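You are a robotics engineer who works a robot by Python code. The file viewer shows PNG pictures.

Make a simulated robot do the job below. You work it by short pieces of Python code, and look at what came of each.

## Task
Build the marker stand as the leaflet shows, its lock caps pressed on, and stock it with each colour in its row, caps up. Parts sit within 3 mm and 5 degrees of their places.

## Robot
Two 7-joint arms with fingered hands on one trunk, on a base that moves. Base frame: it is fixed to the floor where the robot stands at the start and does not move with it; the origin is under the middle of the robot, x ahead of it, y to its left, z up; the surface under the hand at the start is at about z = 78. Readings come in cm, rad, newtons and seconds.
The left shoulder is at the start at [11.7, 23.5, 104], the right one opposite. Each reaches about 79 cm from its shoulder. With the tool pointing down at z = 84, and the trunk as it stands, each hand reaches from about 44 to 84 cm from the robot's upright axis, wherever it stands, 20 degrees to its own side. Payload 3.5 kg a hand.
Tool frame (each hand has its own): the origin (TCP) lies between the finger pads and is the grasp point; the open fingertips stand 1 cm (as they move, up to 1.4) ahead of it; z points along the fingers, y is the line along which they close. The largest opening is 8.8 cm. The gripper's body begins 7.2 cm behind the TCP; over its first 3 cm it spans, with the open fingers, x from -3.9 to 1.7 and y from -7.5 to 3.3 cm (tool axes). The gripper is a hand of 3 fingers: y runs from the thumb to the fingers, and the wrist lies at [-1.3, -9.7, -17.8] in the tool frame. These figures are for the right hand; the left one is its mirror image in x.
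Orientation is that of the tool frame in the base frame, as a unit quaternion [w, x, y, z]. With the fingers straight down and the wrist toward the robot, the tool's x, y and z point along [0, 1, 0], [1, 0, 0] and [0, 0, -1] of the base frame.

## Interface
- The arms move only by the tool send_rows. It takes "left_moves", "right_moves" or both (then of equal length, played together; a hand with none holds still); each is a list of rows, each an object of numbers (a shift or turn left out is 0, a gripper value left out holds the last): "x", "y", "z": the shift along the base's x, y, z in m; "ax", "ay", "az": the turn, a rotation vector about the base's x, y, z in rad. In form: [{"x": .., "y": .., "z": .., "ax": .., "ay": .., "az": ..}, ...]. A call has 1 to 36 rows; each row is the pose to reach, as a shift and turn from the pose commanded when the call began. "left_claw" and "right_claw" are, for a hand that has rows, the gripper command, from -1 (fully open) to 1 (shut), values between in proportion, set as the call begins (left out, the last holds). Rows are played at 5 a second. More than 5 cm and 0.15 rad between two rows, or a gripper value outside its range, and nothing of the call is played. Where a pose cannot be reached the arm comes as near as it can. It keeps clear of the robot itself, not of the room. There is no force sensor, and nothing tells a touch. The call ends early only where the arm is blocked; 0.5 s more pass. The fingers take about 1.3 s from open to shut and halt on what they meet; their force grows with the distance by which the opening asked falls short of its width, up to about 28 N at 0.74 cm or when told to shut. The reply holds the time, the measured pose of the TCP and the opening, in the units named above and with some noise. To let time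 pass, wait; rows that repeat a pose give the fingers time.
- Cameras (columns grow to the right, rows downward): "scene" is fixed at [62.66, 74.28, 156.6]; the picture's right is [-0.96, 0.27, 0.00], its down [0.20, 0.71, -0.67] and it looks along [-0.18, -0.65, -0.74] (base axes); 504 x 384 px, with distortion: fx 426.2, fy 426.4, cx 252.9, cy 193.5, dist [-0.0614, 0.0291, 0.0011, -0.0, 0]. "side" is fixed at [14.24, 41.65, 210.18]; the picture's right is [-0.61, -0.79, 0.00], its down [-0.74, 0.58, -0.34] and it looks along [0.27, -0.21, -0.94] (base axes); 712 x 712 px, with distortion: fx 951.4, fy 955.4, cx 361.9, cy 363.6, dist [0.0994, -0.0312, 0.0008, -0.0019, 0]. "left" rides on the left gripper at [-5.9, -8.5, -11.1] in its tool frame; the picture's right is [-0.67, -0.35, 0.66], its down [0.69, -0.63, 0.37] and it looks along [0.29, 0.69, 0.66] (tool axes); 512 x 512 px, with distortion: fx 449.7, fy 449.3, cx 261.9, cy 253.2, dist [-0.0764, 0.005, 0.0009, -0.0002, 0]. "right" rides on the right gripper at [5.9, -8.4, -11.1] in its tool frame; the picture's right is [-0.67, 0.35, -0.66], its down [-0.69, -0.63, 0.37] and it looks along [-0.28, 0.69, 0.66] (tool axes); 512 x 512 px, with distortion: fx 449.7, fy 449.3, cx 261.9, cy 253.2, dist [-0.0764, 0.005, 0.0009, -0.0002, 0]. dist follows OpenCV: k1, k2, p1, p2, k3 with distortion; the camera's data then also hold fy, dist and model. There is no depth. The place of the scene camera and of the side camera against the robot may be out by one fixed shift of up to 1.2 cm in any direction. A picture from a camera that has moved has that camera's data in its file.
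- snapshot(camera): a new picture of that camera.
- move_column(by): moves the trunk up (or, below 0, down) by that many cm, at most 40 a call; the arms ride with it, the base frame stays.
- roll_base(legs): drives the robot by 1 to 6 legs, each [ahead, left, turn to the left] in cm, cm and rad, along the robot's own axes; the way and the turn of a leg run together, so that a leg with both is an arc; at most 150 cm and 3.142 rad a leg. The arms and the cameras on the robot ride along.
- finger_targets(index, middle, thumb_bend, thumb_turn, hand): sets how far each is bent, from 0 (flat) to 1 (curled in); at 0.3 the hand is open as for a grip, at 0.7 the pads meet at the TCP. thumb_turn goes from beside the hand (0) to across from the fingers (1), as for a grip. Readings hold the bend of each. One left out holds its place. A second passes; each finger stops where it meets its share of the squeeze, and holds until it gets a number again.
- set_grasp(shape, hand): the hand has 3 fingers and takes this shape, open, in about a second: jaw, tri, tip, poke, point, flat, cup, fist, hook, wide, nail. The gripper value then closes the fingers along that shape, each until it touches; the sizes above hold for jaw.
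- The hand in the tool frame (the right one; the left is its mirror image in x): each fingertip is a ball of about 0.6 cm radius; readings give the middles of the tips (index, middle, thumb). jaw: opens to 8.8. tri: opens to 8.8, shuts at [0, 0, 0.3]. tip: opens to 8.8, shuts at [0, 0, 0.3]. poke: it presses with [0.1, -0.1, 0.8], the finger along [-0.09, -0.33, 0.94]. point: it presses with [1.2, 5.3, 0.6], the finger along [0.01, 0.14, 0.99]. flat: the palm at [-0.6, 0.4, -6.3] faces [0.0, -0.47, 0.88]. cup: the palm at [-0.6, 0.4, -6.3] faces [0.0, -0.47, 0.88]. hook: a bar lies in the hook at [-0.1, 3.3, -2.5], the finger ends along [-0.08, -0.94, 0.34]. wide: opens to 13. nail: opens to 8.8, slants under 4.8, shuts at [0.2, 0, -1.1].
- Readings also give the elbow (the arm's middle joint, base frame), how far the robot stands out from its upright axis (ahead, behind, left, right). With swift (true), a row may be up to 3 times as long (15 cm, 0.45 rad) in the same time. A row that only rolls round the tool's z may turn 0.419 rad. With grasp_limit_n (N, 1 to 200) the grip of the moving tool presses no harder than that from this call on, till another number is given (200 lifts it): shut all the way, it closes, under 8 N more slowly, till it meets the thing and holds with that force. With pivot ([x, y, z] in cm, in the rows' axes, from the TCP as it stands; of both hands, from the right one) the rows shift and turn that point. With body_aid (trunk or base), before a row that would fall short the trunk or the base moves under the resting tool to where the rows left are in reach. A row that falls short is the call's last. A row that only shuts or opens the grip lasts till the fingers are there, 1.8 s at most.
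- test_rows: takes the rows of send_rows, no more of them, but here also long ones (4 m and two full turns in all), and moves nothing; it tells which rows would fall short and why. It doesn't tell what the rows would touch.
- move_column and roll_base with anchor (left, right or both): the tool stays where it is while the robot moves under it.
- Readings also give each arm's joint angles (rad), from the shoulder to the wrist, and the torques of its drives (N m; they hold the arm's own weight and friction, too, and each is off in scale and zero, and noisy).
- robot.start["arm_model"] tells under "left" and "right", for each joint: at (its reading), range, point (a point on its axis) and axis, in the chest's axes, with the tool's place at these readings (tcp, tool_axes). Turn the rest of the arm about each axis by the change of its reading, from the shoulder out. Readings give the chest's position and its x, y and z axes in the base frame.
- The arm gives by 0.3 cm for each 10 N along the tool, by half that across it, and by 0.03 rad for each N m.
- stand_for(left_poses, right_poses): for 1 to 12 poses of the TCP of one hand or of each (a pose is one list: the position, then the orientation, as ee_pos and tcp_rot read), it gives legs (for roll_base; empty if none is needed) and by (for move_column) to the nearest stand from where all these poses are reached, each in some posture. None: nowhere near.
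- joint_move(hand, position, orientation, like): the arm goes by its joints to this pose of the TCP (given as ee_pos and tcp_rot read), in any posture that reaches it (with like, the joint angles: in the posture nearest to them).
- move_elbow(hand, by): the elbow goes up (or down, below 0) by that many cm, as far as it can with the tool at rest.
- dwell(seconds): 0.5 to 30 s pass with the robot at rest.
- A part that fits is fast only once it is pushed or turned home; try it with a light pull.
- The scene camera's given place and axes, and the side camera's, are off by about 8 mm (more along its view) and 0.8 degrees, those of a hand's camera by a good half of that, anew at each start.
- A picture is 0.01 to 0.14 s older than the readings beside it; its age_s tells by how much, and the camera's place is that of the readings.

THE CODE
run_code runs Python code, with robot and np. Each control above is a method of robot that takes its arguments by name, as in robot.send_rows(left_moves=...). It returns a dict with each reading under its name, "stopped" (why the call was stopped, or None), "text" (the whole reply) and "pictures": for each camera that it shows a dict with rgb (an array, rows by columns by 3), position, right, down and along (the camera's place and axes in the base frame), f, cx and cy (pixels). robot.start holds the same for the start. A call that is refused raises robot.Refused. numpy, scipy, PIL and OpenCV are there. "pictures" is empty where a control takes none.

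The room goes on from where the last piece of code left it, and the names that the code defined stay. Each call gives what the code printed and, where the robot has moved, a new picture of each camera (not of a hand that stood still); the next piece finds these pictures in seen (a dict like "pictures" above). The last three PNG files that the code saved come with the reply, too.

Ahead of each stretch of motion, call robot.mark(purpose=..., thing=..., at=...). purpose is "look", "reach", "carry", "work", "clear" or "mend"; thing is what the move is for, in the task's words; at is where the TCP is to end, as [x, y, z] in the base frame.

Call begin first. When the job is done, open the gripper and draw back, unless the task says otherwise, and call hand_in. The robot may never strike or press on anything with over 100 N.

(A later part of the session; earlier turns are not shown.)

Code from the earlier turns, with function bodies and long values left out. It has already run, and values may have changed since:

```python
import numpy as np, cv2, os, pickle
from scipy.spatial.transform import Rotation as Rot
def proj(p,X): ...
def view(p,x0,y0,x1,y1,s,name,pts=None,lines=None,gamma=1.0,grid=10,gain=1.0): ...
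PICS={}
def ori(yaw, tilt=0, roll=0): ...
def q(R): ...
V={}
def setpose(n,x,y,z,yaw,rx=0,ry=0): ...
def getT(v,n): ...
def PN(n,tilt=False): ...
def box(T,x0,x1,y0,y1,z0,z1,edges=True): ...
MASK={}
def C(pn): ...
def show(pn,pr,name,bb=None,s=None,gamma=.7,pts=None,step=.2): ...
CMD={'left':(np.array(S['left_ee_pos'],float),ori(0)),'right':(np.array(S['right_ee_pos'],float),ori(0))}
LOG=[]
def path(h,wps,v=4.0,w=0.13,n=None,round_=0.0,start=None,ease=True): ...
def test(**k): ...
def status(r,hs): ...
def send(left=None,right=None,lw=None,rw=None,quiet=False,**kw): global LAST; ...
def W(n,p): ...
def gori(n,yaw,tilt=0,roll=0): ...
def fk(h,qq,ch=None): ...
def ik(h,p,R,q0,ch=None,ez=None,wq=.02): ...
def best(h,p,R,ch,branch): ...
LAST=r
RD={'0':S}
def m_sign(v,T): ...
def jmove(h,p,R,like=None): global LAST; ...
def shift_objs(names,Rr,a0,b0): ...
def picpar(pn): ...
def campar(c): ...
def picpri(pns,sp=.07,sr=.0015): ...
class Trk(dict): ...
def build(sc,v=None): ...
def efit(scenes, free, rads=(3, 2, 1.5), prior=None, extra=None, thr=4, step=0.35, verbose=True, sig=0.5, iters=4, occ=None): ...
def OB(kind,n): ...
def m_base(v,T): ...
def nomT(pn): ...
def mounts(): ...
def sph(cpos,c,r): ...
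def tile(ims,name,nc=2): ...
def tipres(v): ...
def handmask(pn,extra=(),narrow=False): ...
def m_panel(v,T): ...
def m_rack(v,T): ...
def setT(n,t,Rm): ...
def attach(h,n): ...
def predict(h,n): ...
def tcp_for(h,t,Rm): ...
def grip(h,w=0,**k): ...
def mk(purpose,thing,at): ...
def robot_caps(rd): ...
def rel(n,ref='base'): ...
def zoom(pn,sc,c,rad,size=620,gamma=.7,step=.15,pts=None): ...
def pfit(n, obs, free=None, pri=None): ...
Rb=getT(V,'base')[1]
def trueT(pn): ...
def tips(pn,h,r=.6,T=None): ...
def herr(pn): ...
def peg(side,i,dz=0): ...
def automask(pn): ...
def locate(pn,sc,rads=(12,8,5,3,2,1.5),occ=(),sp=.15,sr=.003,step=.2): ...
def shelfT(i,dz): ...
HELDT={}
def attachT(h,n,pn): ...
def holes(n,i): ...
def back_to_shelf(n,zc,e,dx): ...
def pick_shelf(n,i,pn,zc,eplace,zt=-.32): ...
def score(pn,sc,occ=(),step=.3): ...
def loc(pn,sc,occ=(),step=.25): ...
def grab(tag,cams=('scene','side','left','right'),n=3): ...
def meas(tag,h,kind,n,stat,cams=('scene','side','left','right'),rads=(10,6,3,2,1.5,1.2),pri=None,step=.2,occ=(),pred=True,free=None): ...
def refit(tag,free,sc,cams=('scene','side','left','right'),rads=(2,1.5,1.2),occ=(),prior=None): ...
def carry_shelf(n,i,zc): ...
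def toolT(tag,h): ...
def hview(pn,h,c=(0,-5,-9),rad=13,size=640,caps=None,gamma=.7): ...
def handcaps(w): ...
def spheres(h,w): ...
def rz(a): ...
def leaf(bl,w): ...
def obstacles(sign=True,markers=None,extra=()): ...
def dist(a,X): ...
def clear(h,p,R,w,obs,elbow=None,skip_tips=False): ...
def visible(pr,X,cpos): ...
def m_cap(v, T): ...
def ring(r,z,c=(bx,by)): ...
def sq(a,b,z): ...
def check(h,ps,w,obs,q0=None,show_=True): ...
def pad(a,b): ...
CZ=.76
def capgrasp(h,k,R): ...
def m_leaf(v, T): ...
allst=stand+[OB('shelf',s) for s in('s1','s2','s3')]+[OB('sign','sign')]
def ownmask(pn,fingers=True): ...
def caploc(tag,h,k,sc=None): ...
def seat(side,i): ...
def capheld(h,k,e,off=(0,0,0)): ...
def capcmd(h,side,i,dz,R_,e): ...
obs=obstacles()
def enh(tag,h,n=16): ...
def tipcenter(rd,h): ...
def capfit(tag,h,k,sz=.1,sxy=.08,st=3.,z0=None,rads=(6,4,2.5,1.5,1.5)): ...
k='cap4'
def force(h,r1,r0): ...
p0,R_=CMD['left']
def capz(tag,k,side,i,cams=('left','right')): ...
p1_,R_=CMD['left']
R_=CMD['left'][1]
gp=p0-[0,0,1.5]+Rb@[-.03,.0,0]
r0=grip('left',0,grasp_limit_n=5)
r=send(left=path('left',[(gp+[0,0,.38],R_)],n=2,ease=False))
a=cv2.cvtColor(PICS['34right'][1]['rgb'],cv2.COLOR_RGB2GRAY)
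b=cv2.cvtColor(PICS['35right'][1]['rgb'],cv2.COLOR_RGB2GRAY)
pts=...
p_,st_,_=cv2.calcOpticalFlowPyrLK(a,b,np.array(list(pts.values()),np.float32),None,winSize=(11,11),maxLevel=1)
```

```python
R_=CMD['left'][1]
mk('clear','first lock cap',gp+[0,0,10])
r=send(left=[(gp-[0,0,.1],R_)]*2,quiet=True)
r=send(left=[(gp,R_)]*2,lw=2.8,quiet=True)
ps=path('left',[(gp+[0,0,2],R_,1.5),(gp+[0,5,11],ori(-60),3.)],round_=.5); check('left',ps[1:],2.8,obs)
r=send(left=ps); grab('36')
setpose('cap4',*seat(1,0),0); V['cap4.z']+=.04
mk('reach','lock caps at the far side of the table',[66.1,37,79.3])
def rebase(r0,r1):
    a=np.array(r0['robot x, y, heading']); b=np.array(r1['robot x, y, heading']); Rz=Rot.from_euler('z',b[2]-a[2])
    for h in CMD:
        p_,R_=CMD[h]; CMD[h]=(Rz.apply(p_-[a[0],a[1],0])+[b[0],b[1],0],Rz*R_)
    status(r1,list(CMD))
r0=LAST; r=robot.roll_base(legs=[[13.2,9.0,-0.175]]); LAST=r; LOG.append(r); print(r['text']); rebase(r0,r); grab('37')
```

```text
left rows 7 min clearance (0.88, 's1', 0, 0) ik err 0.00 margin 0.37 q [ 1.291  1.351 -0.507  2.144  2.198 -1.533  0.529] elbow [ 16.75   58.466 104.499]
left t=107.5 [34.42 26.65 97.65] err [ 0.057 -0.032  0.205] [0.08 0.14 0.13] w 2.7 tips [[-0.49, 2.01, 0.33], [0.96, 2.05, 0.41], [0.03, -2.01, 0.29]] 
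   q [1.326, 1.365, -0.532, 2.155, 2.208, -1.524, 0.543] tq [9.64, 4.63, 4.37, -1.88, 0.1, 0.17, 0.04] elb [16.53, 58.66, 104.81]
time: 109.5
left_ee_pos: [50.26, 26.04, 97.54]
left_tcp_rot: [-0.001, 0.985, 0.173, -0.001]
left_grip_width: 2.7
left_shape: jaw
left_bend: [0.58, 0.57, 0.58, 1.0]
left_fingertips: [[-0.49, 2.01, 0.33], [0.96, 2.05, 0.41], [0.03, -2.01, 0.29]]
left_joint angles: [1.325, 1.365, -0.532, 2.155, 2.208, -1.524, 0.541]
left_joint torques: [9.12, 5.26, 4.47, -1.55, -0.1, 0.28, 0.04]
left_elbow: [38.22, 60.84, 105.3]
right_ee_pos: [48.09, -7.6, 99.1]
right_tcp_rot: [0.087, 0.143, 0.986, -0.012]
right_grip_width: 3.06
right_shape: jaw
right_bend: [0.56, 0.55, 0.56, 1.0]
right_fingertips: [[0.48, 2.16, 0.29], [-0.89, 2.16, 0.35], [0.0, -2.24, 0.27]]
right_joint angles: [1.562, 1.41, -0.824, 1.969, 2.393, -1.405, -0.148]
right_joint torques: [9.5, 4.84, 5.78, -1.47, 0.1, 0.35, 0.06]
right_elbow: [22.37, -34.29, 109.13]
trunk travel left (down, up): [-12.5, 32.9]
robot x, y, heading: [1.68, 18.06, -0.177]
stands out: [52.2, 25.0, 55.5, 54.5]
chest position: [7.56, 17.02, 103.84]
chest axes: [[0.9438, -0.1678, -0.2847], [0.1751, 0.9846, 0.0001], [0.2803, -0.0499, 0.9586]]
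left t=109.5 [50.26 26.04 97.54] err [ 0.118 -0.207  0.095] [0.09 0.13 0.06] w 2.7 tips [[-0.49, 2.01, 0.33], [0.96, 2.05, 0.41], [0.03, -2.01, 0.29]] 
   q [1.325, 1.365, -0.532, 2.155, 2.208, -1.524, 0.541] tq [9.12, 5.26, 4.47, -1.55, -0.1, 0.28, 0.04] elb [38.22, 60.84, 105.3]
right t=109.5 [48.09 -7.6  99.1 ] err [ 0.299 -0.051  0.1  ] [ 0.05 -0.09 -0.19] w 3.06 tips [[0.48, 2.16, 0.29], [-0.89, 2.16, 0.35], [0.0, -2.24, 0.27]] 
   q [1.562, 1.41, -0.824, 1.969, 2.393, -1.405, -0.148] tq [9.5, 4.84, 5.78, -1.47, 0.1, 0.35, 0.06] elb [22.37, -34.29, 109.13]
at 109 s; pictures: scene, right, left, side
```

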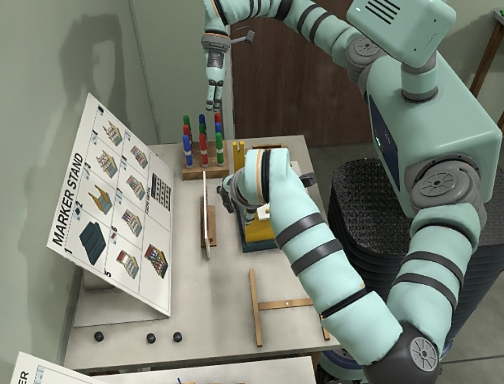

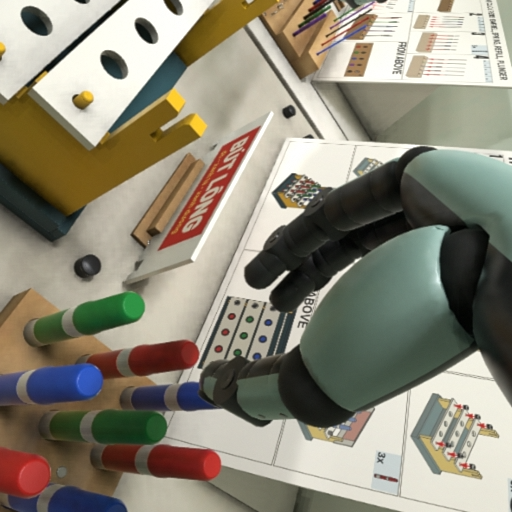

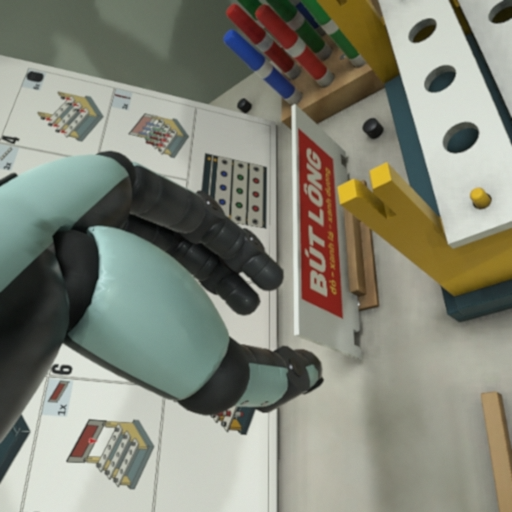

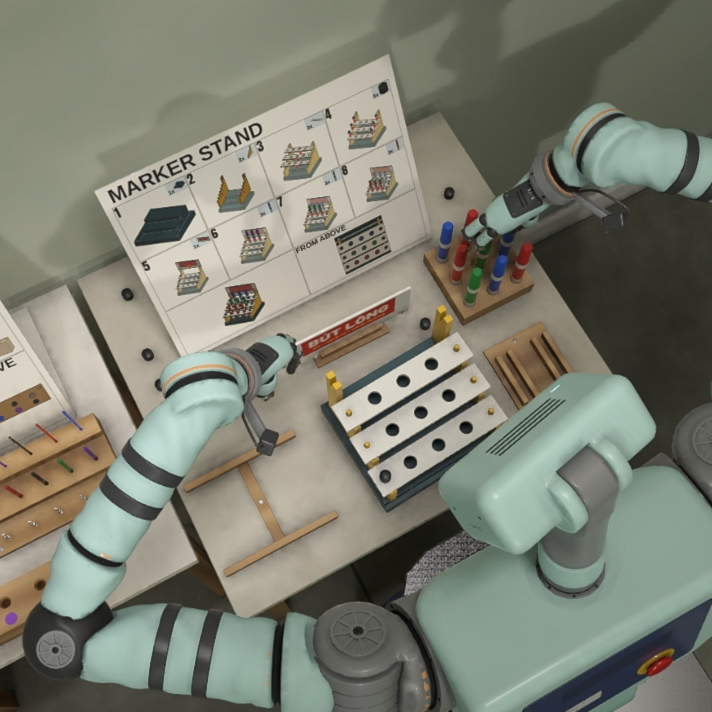

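```python
caps_on=[OB('cap','cap4')]
stparts=lambda:PN('p1',True)+PN('p2',True)+PN('s3')+PN('s2')+PN('s1')
MASK_HEAD=[(435,490),(540,380),(640,370),(712,400),(712,712),(380,712),(400,540)]
_am=automask
def automask(pn):
    _am(pn)
    if PICS[pn][0]=='side' and RD[pn[:-4]]['robot x, y, heading'][0]>-5:
        m=MASK[pn].astype(np.uint8); cv2.fillPoly(m,[np.array(MASK_HEAD,np.int32)],1); MASK[pn]=m>0
refit('37',PN('base')+stparts(),allst+caps_on,prior={k:.3 for k in PN('base')}); print([rel(n) for n in('p1','p2','s1','s2','s3')]); herr('37left'); herr('37right')
view(PICS['37right'][1],0,270,240,512,5,'a.png',gamma=.7)
view(PICS['3right'][1],270,440,512,512,5,'b.png',gamma=.7)
```

```text
base.x 39.348±0.004; base.y 12.245±0.006; base.z 78.287±0.011; base.yaw -6.253±0.031; p1.x 40.202±0.011; p1.y 20.646±0.016; p1.z 79.678±0.015; p1.yaw -6.051±0.060; p1.rx -0.068±0.083; p1.ry -0.062±0.064; p2.x 38.421±0.010; p2.y 3.807±0.020; p2.z 79.670±0.014; p2.yaw -6.240±0.127; p2.rx 0.026±0.101; p2.ry -0.081±0.049; s3.x 42.491±0.004; s3.y 11.902±0.005; s3.z 89.671±0.009; s3.yaw -6.287±0.021; s2.x 38.096±0.004; s2.y 12.360±0.006; s2.z 87.673±0.011; s2.yaw -6.237±0.041; s1.x 33.569±0.025; s1.y 12.892±0.037; s1.z 85.729±0.148; s1.yaw -6.119±0.061
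pic.37left [ 0.001 -0.025  0.171] [ 2.657 -0.449 -1.042] sd [0.016 0.015 0.011]
pic.37right [ 0.007 -0.014  0.179] [ 0.829 -1.65   0.612] sd [0.019 0.018 0.011]
{'37scene': (533, 0.16), '37side': (2116, 0.11), '37left': (1173, 0.11), '37right': (1339, 0.11)}
[(array([-0.066,  8.443,  1.39 ]), array([ 0.202, -0.062, -0.068])), (array([-0.002, -8.489,  1.383]), array([ 0.013, -0.081,  0.026])), (array([-5.815,  0.013,  7.442]), array([ 0.134,  0.096, -0.02 ])), (array([-1.256, -0.022,  9.386]), array([ 0.016, -0.122, -0.041])), (array([ 3.162,  0.002, 11.383]), array([-0.034,  0.181, -0.008]))]
37left true [50.365 25.862 97.535] true-cmd [ 0.223 -0.385  0.09 ] [ 0.074  0.104 -0.047]
37right true [48.135 -7.477 99.023] true-cmd [0.344 0.072 0.023] [ 0.03  -0.078 -0.034]
at 109 s; pictures: a.png, b.png
```

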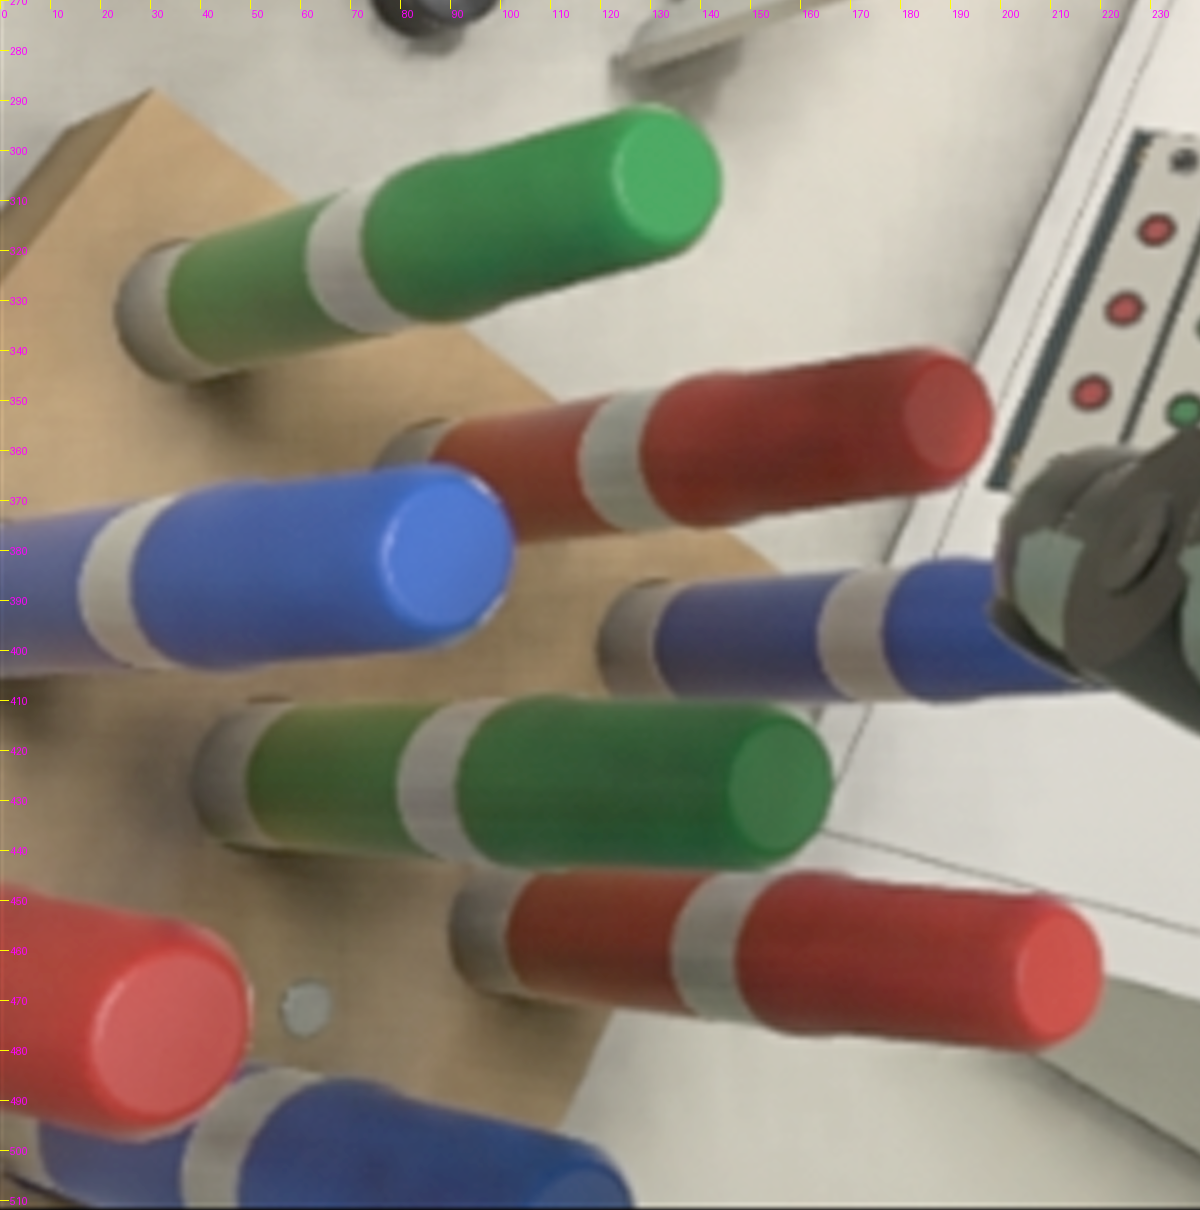

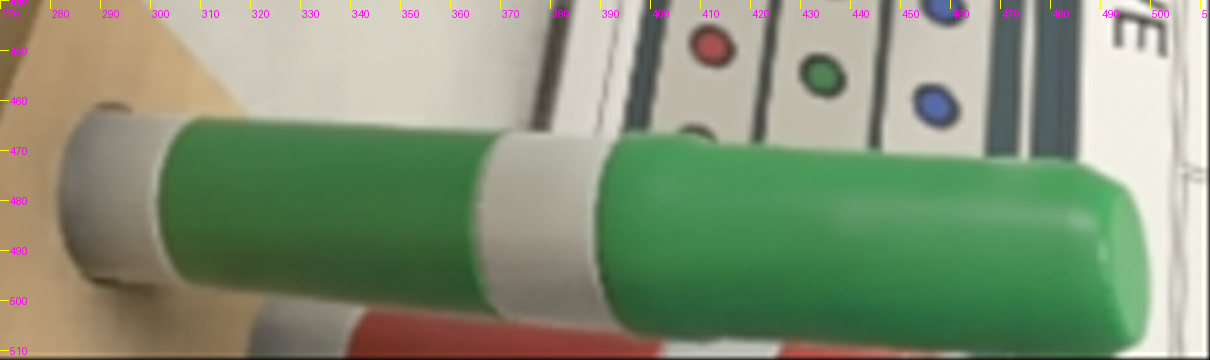

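```python
V['s1.z']=85.685; Rb=getT(V,'base')[1]
PENB=[('penblock',box((np.array([37.,54,0]),rz(-10)),0,11,0,28,78,88,False))]
obs=obstacles(extra=PENB)
RL=ori(-28); eL=np.array([.15,-.3,.2]); gL=capgrasp('left','cap3',RL)-eL
RR=ori(68); eR=np.array([.3,.1,0]); gR=capgrasp('right','cap6',RR)-eR
pl=path('left',[(gL+[-4,-1.5,13.5],ori(-40),3.5),(gL+[0,0,6],RL,3.5),(gL+[0,0,2.2],RL,2.5)],round_=.8)
pr=path('right',[(np.array([61,-14,96.5]),ori(70,0,-3),3.8),(gR+[0,0,9],RR,3.5),(gR+[0,0,2.2],RR,2.8)],round_=.8)
n=max(len(pl),len(pr)); pl=path('left',[(gL+[-4,-1.5,13.5],ori(-40),3.5),(gL+[0,0,6],RL,3.5),(gL+[0,0,2.2],RL,2.5)],round_=.8,n=n)
pl,pr=pad(pl,pr); check('left',pl+[(gL,RL)],2.8,obs); check('right',pr+[(gR,RR)],2.8,obs)
if 'every row' in test(left=pl+[(gL,RL)],right=pr+[(gR,RR)])['text']:
    mk('reach','two lock caps, one for each hand',gL); r=send(left=pl,right=pr,rw=2.6); grab('38')
    eL=caploc('38','left','cap3'); eR=caploc('38','right','cap6')
    tile([zoom('38left',[OB('cap','cap3')],W('cap3',[0,0,.6]),2.5,gamma=.5,step=.06),zoom('38right',[OB('cap','cap6')],W('cap6',[0,0,.6]),2.5,gamma=.5,step=.06)],'a.png')
```

```text
left rows 11 min clearance (2.31, 'leaflet', 2, 10) ik err 0.00 margin 0.38 q [ 0.933  1.261 -0.64   1.771  1.443 -1.158  0.713] elbow [36.244 61.765 96.864]
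right rows 11 min clearance (2.04, 'leaflet', 4, 6) ik err 0.00 margin 0.38 q [ 1.431  0.849 -0.94   0.871  2.35  -1.51  -0.737] elbow [ 32.715 -25.396  98.269]
every row is in reach
left fingertips at the last pose, as now bent (base frame): [[67.5, 35.6, 79.0], [68.2, 36.8, 78.9], [64.2, 37.9, 79.0]]
right fingertips at the last pose, as now bent (base frame): [[64.5, -13.5, 79.1], [65.8, -14.1, 79.1], [63.3, -17.8, 79.1]]
left t=112.5 [65.85 36.91 81.29] err [ 0.034 -0.261 -0.054] [-0.37  0.18 -0.15] w 2.68 tips [[-0.49, 2.01, 0.33], [0.96, 2.05, 0.41], [0.03, -2.01, 0.29]] 
   q [0.981, 1.304, -0.646, 1.806, 1.499, -1.192, 0.745] tq [10.73, 7.48, 5.72, 0.21, -0.09, 0.21, 0.04] elb [36.21, 62.19, 98.56]
right t=112.5 [ 64.3  -15.73  81.64] err [ 0.412 -0.029  0.096] [ 0.11 -0.02  0.1 ] w 2.64 tips [[0.44, 1.9, 0.35], [-0.92, 1.88, 0.19], [-0.03, -1.87, 0.19]] 
   q [1.461, 0.878, -0.932, 0.906, 2.368, -1.543, -0.686] tq [14.62, 6.23, 4.82, 1.14, 0.34, 0.2, 0.09] elb [32.73, -25.95, 99.78]

pic.38left [ 0.1   -0.145 -0.012] [0. 0. 0.] sd [0.011 0.014 0.079]
{'38left': (154, 0.12)}
38left true [65.867 36.638 81.354] true-cmd [ 0.05  -0.533  0.009] [-0.223  0.105 -0.133]
cap in tool [0.412 0.077 2.308]

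pic.38right [-0.051 -0.136  0.091] [0. 0. 0.] sd [0.011 0.013 0.067]
{'38right': (179, 0.12)}
38right true [ 64.268 -15.528  81.645] true-cmd [0.381 0.173 0.101] [ 0.027 -0.098 -0.025]
cap in tool [-0.099 -0.001  2.601]
at 113 s; pictures: scene, right, left, side, a.png
```

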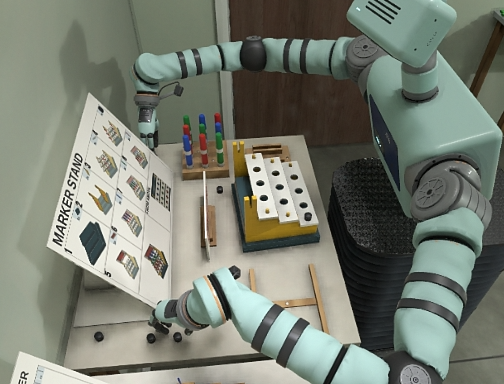

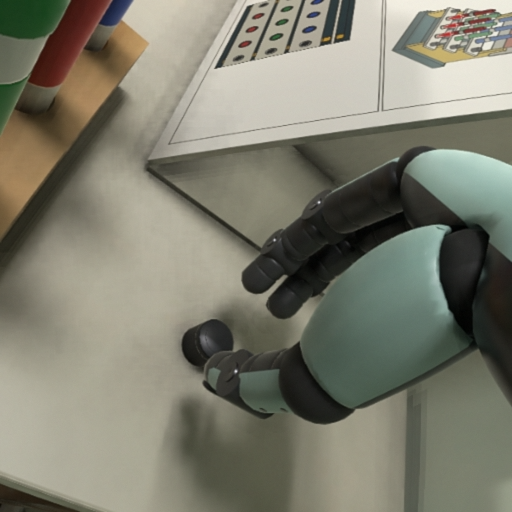

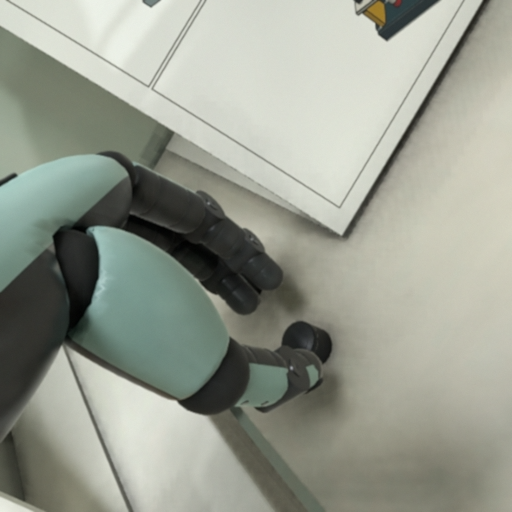

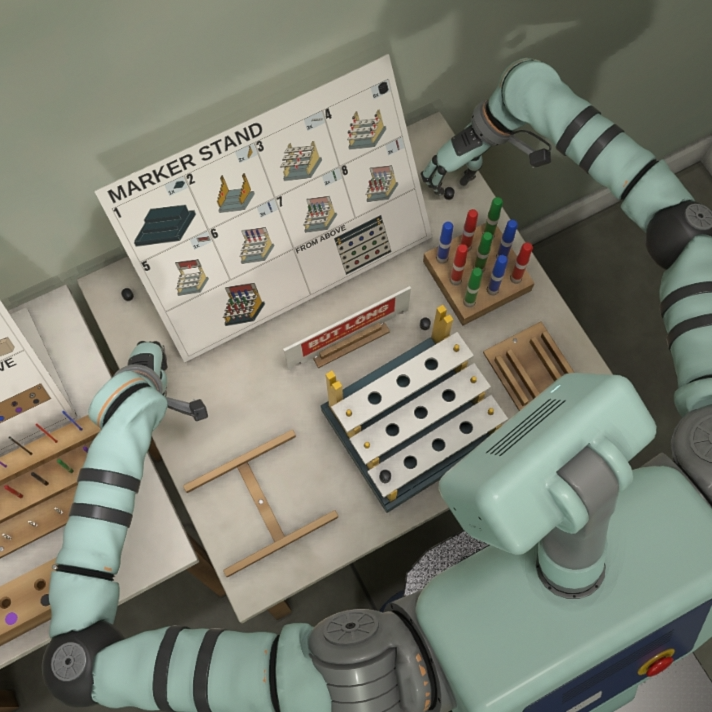

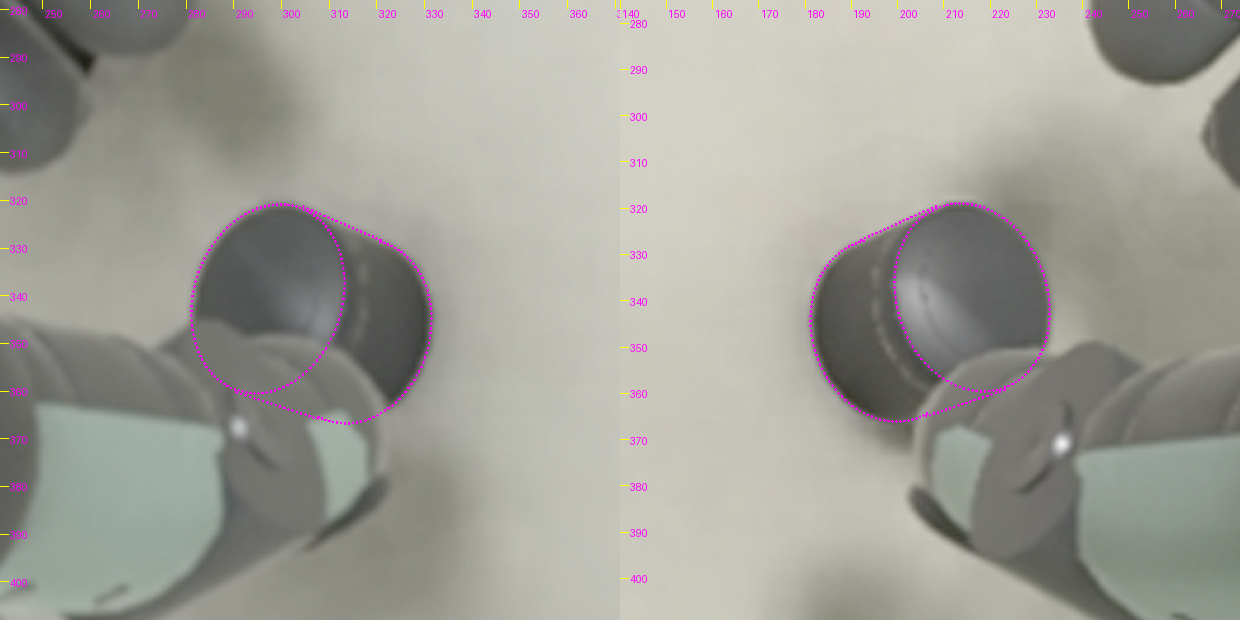

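```python
def pickcaps(jobs):
    # jobs: {hand:(cap,e)}
    ps={}
    for h,(k,e) in jobs.items():
        R_=CMD[h][1]; g=capgrasp(h,k,R_)-e+[0,0,.06]; ps[h]=path(h,[(g+[0,0,1.2],R_,1.),(g,R_,.8)],n=4); setT(k+'_0',*getT(V,k))
    send(**ps,quiet=True)
    r=send(**{h:[CMD[h]] for h in jobs},**{h[0]+'w':0 for h in jobs},grasp_limit_n=8)
    for h,(k,e) in jobs.items():
        c=tipcenter(r,h); print(h,'tip centre',c); R_=CMD[h][1]
        HELDT[h]=(np.array([c[0]*.75,c[1],.2])+R_.inv().apply([0,0,-CZ]),R_.inv())
    return r
r=pickcaps({'left':('cap3',eL),'right':('cap6',eR)})
RpL=gori('base',-90); RpR=gori('base',90); ePL=np.array([.15,-.45,.15]); ePR=np.array([.3,.1,.05])
hL=capcmd('left',1,1,1.45,RpL,ePL); hR=capcmd('right',-1,1,1.45,RpR,ePR); gl,Rl=CMD['left']; gr,Rr=CMD['right']
wl=[(gl+[0,0,2],Rl,1.2),(gl+[-4,-1,9],ori(-40),3.5),(np.array([45,29,92]),ori(-85),4),(hL+[0,1.5,2],RpL,3),(hL,RpL,1.)]
wr=[(gr+[0,0,2],Rr,1.2),(gr+[0,0,12],Rr,4),(gr+[-6,1,16.3],ori(72),4),(np.array([42,-7,95.5]),ori(80),4.2),(hR+[0,-1.5,2],RpR,3.5),(hR,RpR,1.)]
pr=path('right',wr,round_=.6); pl=path('left',wl,round_=.6,n=len(pr)); check('left',pl,1.2,obs); check('right',pr,1.2,obs)
if min(r['left_grip_width'],r['right_grip_width'])>.6 and 'every row' in test(left=pl,right=pr)['text']:
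    mk('carry','two lock caps to the middle pegs',capcmd('left',1,1,0,RpL,ePL)); r=send(left=pl,right=pr); grab('39',n=5)
```

```text
left t=115.5 [66.11 37.18 79.55] err [ 0.194 -0.224  0.155] [-0.37  0.18 -0.15] w 0.85 tips [[-0.57, 1.03, 0.25], [0.89, 0.88, 0.44], [-0.13, -1.19, 0.33]] 
   q [0.948, 1.285, -0.653, 1.787, 1.457, -1.152, 0.721] tq [10.19, 8.37, 5.66, 0.36, -0.08, 0.25, 0.05] elb [36.27, 62.1, 97.48]
right t=115.5 [ 64.   -15.88  79.37] err [ 0.193 -0.106  0.066] [ 0.11 -0.02  0.1 ] w 0.9 tips [[0.46, 0.47, 0.22], [-0.93, 0.69, 0.24], [-0.01, -0.51, 0.06]] 
   q [1.421, 0.864, -0.923, 0.899, 2.342, -1.51, -0.726] tq [14.64, 6.4, 4.78, 1.0, 0.34, 0.18, 0.07] elb [32.33, -25.67, 98.38]
left tip centre [0.062 0.002 1.207]
right tip centre [-0.291  0.227  0.789]
left rows 17 min clearance (1.11, 'p1', 3, 16) ik err 0.00 margin 0.07 q [ 1.217  1.202 -0.642  2.439  2.081 -1.399  0.364] elbow [ 40.332  58.454 100.193]
right rows 17 min clearance (1.39, 's3', 3, 16) ik err 0.00 margin 0.16 q [ 1.458  1.232 -0.924  2.353  2.144 -1.228  0.126] elbow [ 25.855 -32.477 104.421]
every row is in reach
left fingertips at the last pose, as now bent (base frame): [[38.3, 20.1, 89.8], [39.7, 20.0, 89.7], [39.0, 22.2, 89.8]]
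right fingertips at the last pose, as now bent (base frame): [[36.5, 4.1, 89.8], [37.9, 4.3, 89.8], [36.8, 3.0, 90.0]]
left t=119.6 [38.93 20.98 90.18] err [ 0.161 -0.264  0.247] [ 0.11 -0.01  0.18] w 0.76 tips [[-0.57, 1.03, 0.25], [1.02, 0.94, 0.38], [0.0, -1.2, 0.36]] 
   q [1.244, 1.199, -0.644, 2.443, 2.089, -1.407, 0.393] tq [8.5, 4.78, 4.26, -0.8, -0.02, 0.3, 0.03] elb [40.51, 57.95, 100.54]
right t=119.6 [36.87  3.57 90.23] err [ 0.231 -0.067  0.197] [ 0.11 -0.01  0.18] w 0.0 tips [[0.43, 0.32, 0.45], [-1.01, 0.32, 0.24], [-0.09, -0.27, 0.26]] 
   q [1.468, 1.244, -0.915, 2.36, 2.161, -1.227, 0.126] tq [9.07, 3.73, 4.91, -1.1, 0.09, 0.33, 0.07] elb [25.75, -32.84, 104.7]
at 120 s; pictures: scene, right, left, side
```

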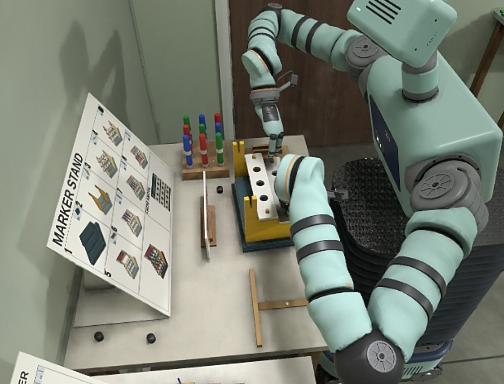

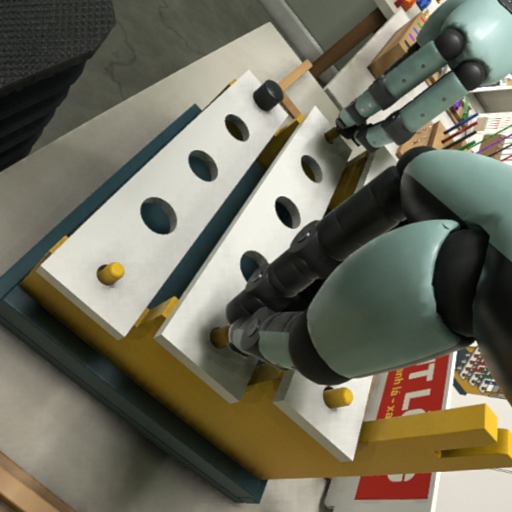

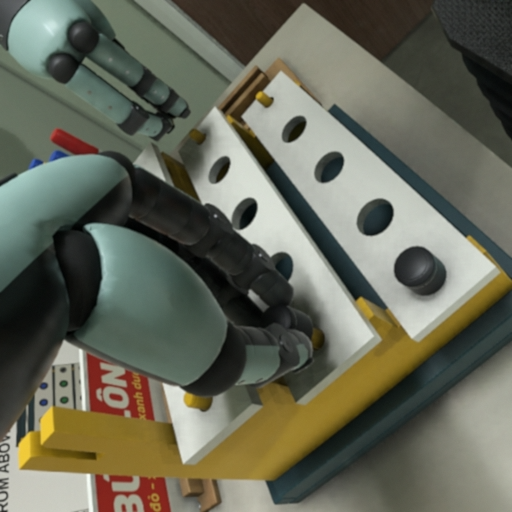

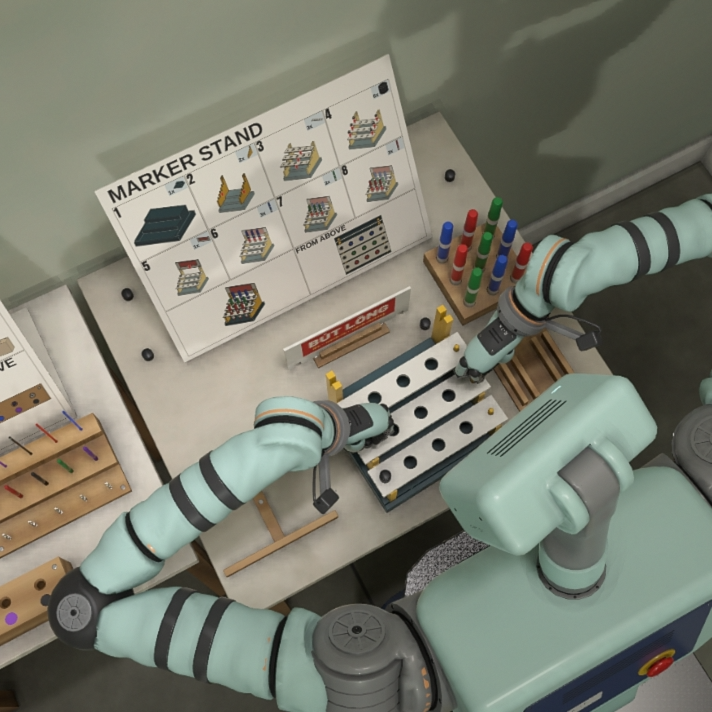

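```python
import inspect
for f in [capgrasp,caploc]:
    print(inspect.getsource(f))
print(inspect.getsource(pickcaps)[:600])
tile([view(C('39side'),400,130,500,230,7,None,gamma=.8), view(C('39scene'),300,60,504,264,3.4,None,gamma=.8,grid=20), view(C('39left'),0,0,512,512,1.36,None,gamma=.6,grid=50), view(C('39right'),0,0,512,512,1.36,None,gamma=.6,grid=50)],'a.png')
print([proj(C('39scene'),[66.3,-17,79]),proj(C('39side'),W('cap6_0',[0,0,.6]))], W('cap6_0',[0,0,0]))
```

```text
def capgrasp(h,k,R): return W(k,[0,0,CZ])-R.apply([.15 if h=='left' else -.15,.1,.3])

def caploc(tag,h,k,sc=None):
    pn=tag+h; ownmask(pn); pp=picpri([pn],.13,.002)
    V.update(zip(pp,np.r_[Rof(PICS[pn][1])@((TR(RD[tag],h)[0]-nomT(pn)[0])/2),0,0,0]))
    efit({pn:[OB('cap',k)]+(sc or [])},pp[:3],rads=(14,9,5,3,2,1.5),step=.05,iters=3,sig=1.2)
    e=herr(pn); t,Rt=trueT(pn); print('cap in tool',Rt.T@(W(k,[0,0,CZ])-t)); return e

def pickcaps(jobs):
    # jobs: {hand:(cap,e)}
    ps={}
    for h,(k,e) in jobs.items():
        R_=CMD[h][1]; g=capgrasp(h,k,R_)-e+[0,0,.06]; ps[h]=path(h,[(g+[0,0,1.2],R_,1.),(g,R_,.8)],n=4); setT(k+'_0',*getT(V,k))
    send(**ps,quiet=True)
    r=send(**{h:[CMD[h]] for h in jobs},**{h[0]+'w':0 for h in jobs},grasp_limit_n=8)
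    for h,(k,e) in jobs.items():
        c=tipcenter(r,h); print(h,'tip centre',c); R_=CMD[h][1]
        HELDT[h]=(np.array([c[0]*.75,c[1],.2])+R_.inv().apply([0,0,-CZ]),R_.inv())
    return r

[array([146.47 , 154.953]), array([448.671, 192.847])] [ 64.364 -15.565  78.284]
at 120 s; pictures: a.png
```

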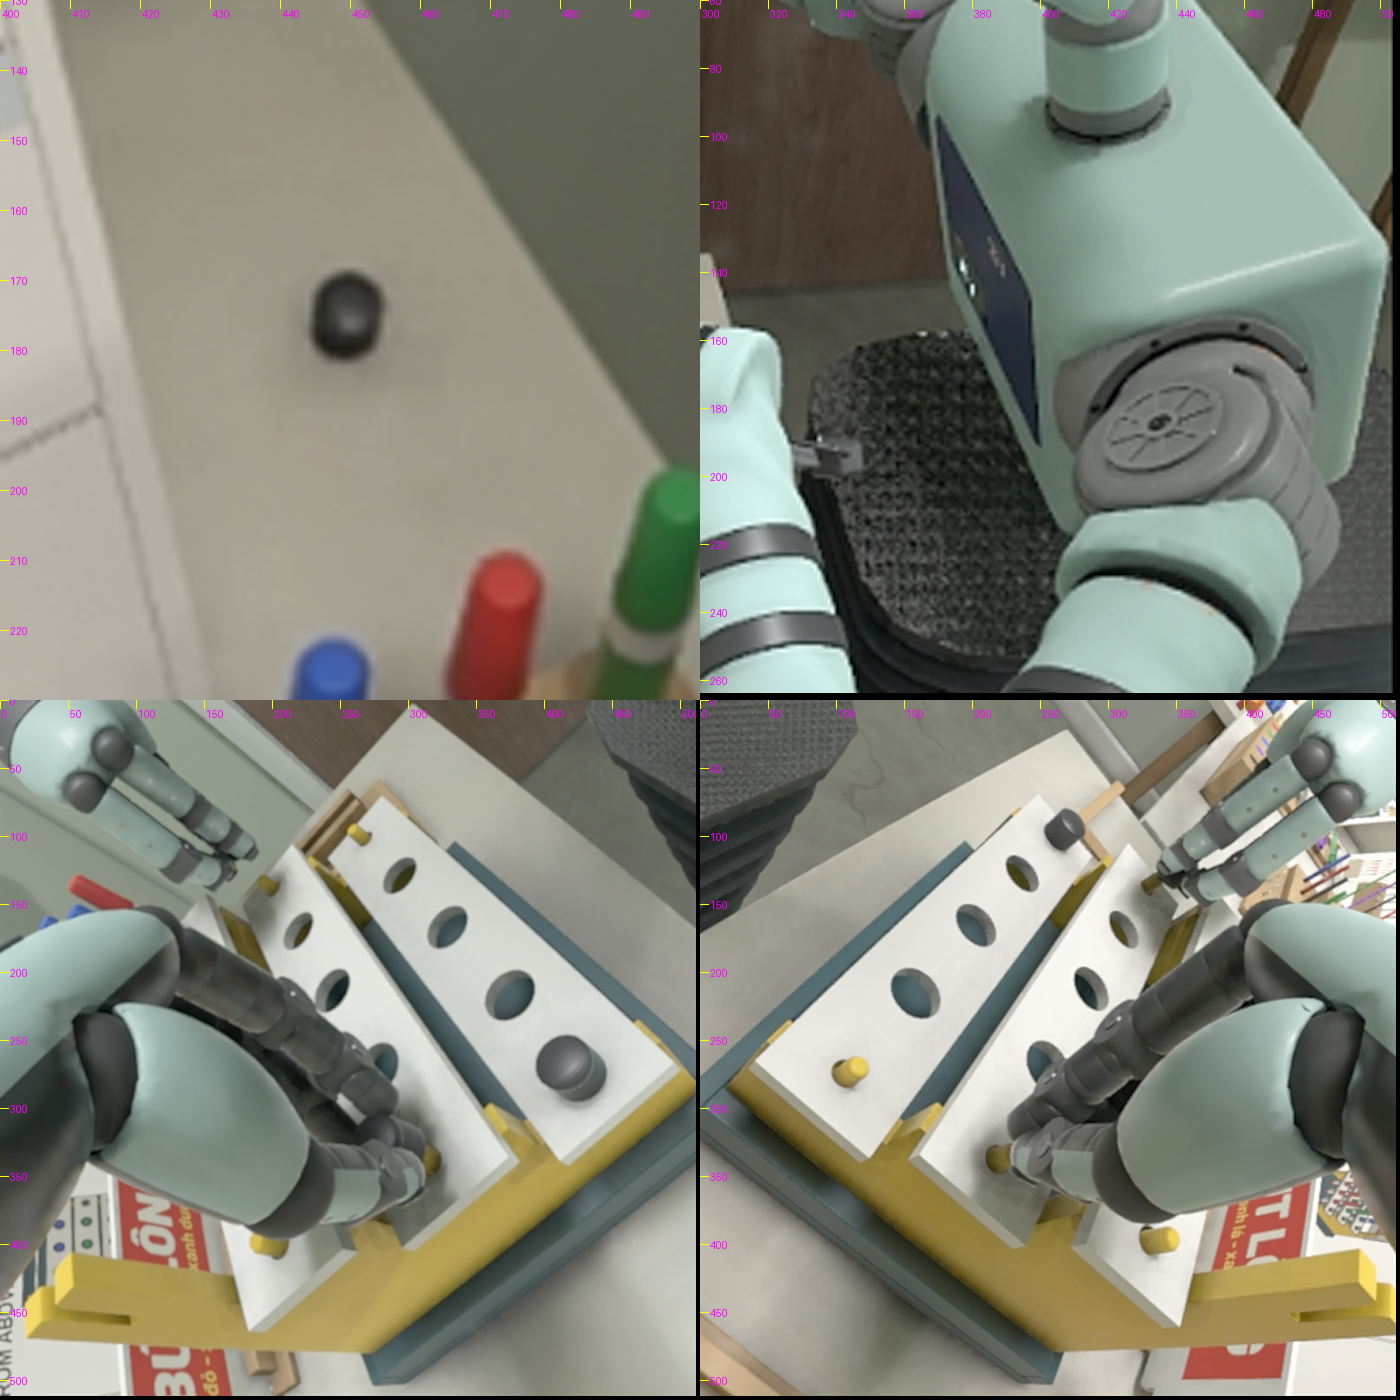

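```python
loc('39left',allst); e=herr('39left'); print(e)
enh('39','left'); ims=capfit('39','left','cap3',sz=.25,sxy=.12,st=8)
print('cap - seat',Rb.T@(W('cap3',[0,0,0])-seat(1,1)), V['cap3.rx'],V['cap3.ry'])
u=proj(C('39scene'),[66.3,-17,79]).astype(int)
ims+= [view(C('39scene'),u[0]-25,u[1]-25,u[0]+25,u[1]+25,12,None,gamma=.7), view(C('1scene'),u[0]-25,u[1]-25,u[0]+25,u[1]+25,12,None,gamma=.7)]
ims+= [view(C('39side'),430,160,470,210,12,None,gamma=.7), view(C('2side'),430,160,470,210,12,None,gamma=.7)]
tile(ims,'a.png')
```

```text
39left true [39.007 20.755 90.176] true-cmd [ 0.238 -0.489  0.243] [-0.087 -0.066  0.179]
[ 0.238 -0.489  0.243]
cap3.x 39.043±0.030; cap3.y 20.698±0.075; cap3.z 88.821±0.087; cap3.rx 1.088±1.199; cap3.ry 1.709±0.734
{'39eleft': (164, 0.41)}
tips centre [0.171 0.032 1.243] cap centre in tool [0.065 0.063 0.596]
cap - seat [ 0.087 -0.08   1.148] 1.088312852135245 1.7086823137868976
at 120 s; pictures: a.png
```

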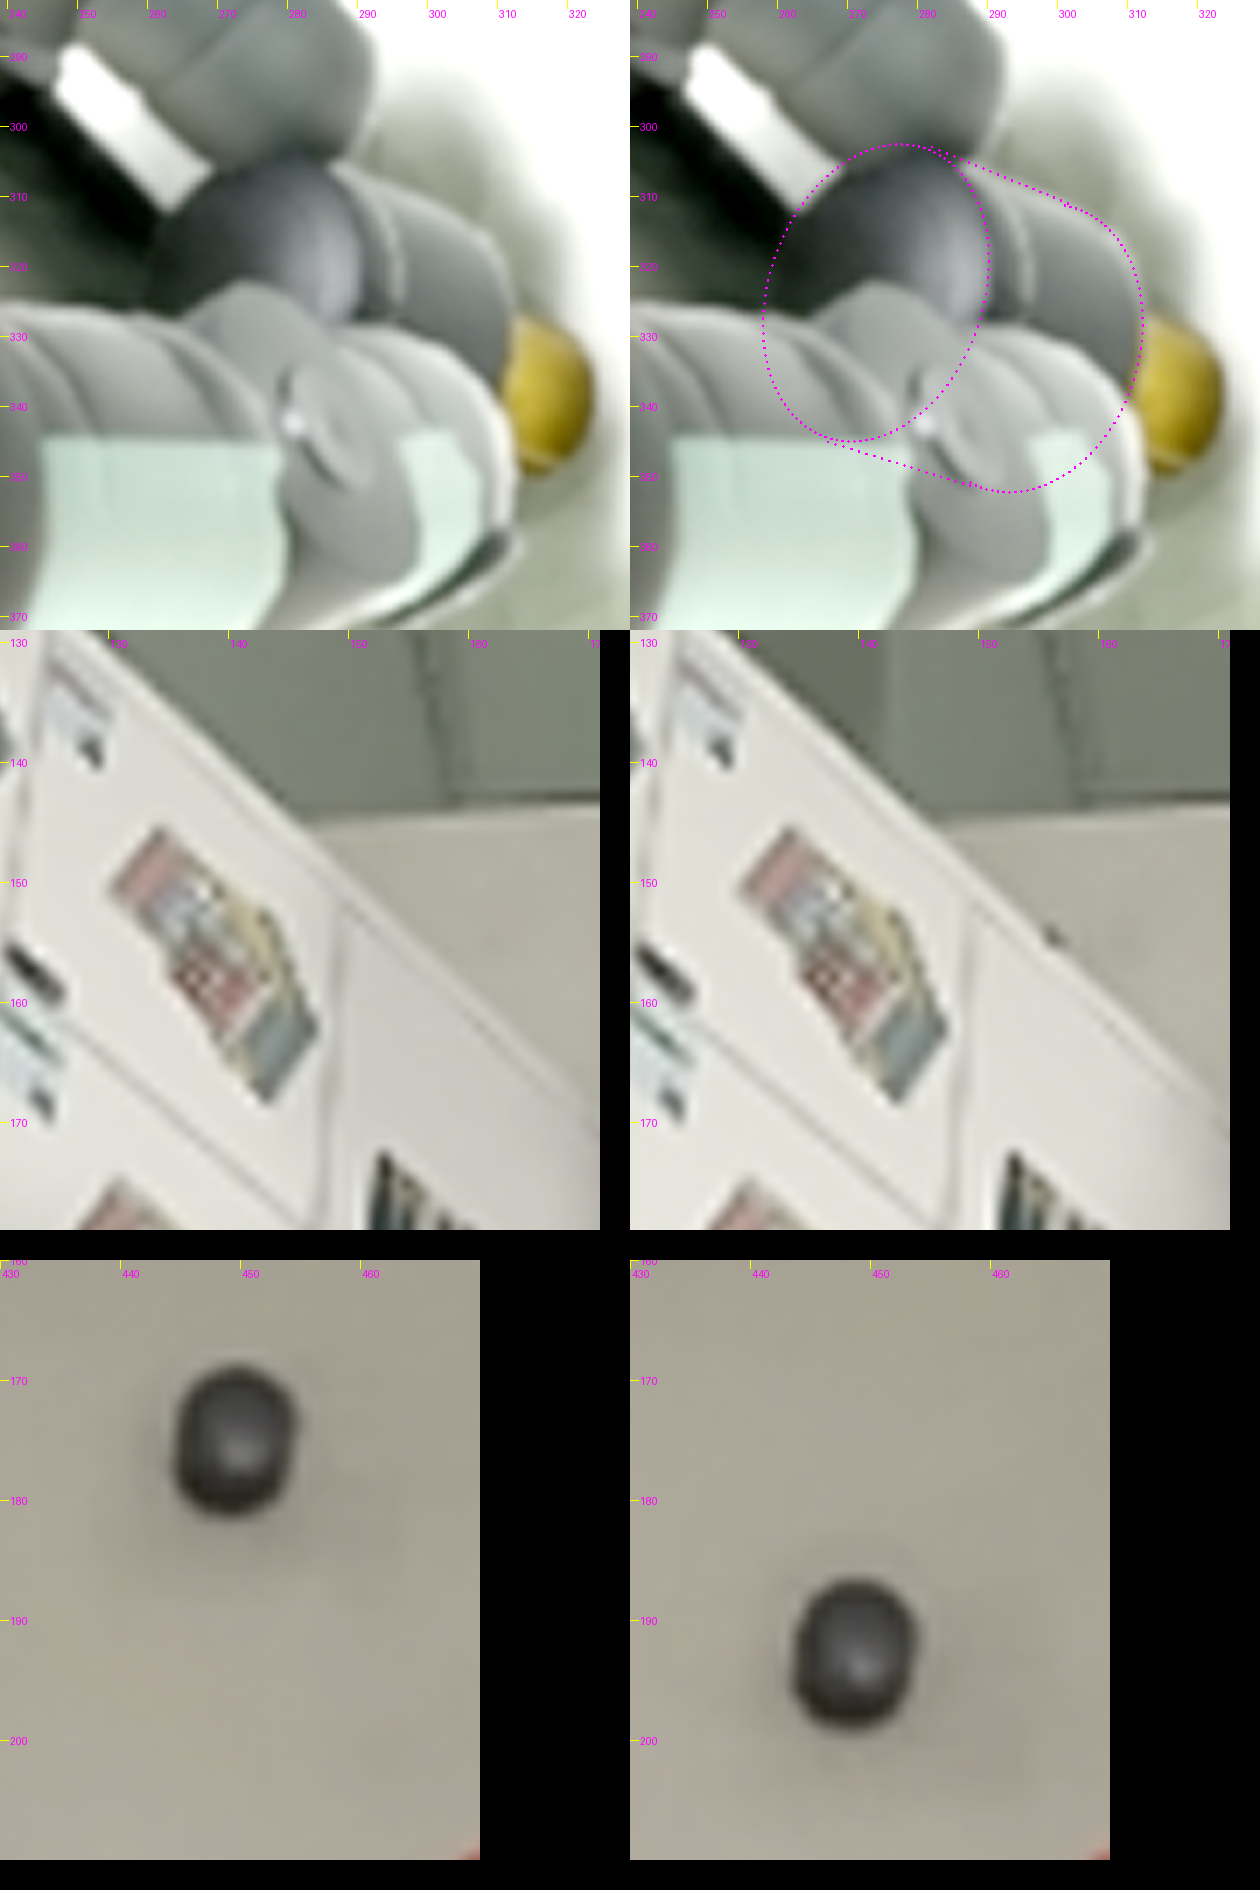

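```python
loc('39right',allst); e=herr('39right'); print(e)
enh('39','right')
u=proj(C('39eright'),W('cap3',[0,0,.6])).astype(int); bb=[u[0]-35,u[1]-35,u[0]+35,u[1]+35]
tile([view(PICS['39eright'][1],*bb,9,None),show('39eright',build([OB('cap','cap3')]+allst),None,bb=bb,s=9,gamma=1,step=.06)],'a.png')
print(allst)
```

```text
39right true [36.785  3.587 90.279] true-cmd [ 0.146 -0.049  0.245] [ 0.194 -0.085  0.147]
[ 0.146 -0.049  0.245]
[<function OB.<locals>.<lambda> at 0x7f859d1c2ac0>, <function OB.<locals>.<lambda> at 0x7f859cbeafc0>, <function OB.<locals>.<lambda> at 0x7f859cbeb060>, <function OB.<locals>.<lambda> at 0x7f859c9284a0>, <function OB.<locals>.<lambda> at 0x7f859c928400>, <function OB.<locals>.<lambda> at 0x7f859c928720>, <function OB.<locals>.<lambda> at 0x7f859c928180>]
at 120 s; pictures: a.png
```

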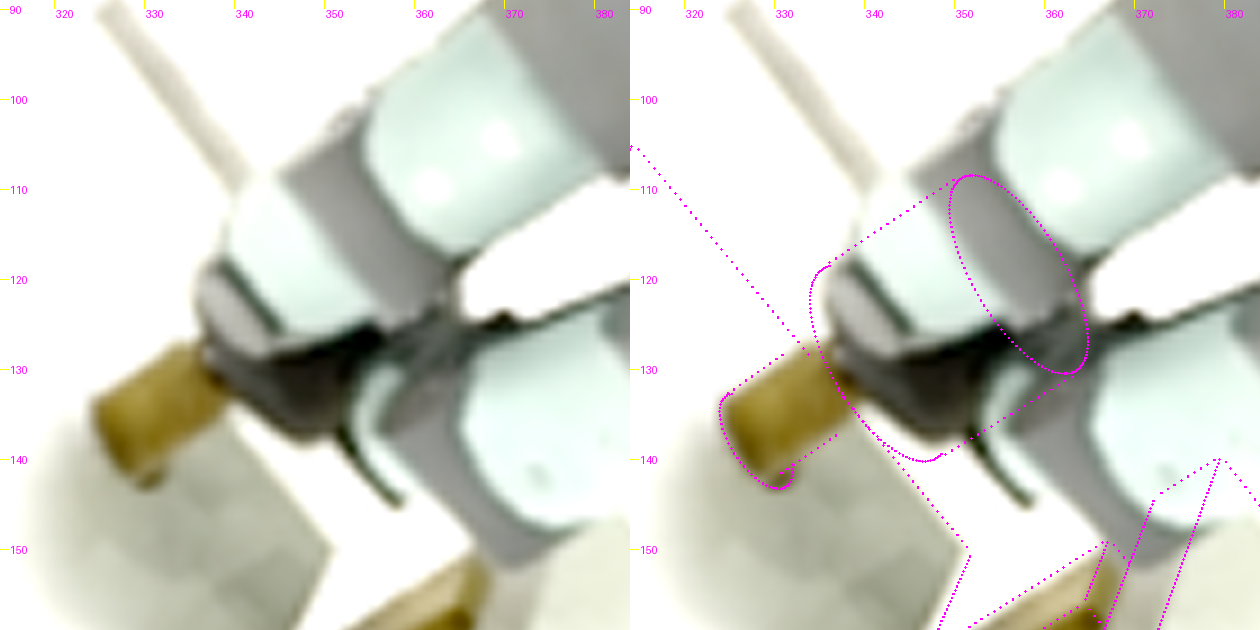

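```python
h='left'; k='cap3'
t,Rt=trueT('39left'); cam=np.array(C('39eleft')['position']); d=W(k,[0,0,.6])-cam; d/=np.linalg.norm(d)
sh=-d*0.10/abs(d[2]); 
for i,a in enumerate('xyz'): V[k+'.'+a]+=sh[i]
attachT(h,k,'39left'); print(HELDT[h][0]+HELDT[h][1].apply([0,0,CZ]))
off=W(k,[0,0,0])-seat(1,1); print(off)
p0,R0=CMD[h]; g=p0-off+[0,0,.1]
mk('carry','lock cap',g)
r=send(left=path(h,[(p0-[off[0],off[1],.1],R0,.5),(g,R0,.5)],n=4))
print(force('left',r,RD['39']), r['left_fingertips'])
grab('40',('left','right')); loc('40left',allst); herr('40left'); enh('40','left'); ims=capfit('40','left','cap3',sz=.15,sxy=.15,st=8)
print('cap - seat',Rb.T@(W('cap3',[0,0,0])-seat(1,1)), V['cap3.rx'],V['cap3.ry'])
for k1,k2 in zip(picpar('40right'),picpar('39right')): V[k1]=V[k2]
enh('40','right'); setpose(k,*seat(1,1),0)
u=proj(C('40eright'),W('cap3',[0,0,.6])).astype(int); bb=[u[0]-35,u[1]-35,u[0]+35,u[1]+35]
tile(ims+[view(PICS['40eright'][1],*bb,9,None),show('40eright',build([OB('cap','cap3')]+allst),None,bb=bb,s=9,gamma=1,step=.06)],'a.png')
```

```text
[ 0.016 -0.012  0.495]
[ 0.037 -0.009  1.248]
left t=120.7 [38.79 21.07 89.05] err [ 0.058 -0.183  0.265] [0.   0.   0.18] w 0.76 tips [[-0.57, 1.03, 0.25], [1.02, 0.94, 0.38], [0.0, -1.2, 0.36]] 
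   q [1.206, 1.192, -0.653, 2.45, 2.046, -1.395, 0.379] tq [9.25, 4.43, 3.91, -1.04, -0.03, 0.13, 0.03] elb [40.24, 58.26, 99.65]
[-0.2 -0.4  0.5] [[-0.57, 1.03, 0.25], [1.02, 0.94, 0.38], [0.0, -1.2, 0.36]]
40left true [38.962 20.796 89.003] true-cmd [ 0.23  -0.457  0.218] [-0.114 -0.187  0.249]
cap3.x 39.027±0.029; cap3.y 20.708±0.073; cap3.z 87.596±0.083; cap3.rx 2.370±1.155; cap3.ry 0.230±0.741
{'40eleft': (178, 0.45)}
tips centre [0.171 0.032 1.243] cap centre in tool [0.077 0.111 0.648]
cap - seat [ 0.07  -0.073 -0.077] 2.3699484893485483 0.2304473293297543
at 121 s; pictures: scene, left, side, a.png
```

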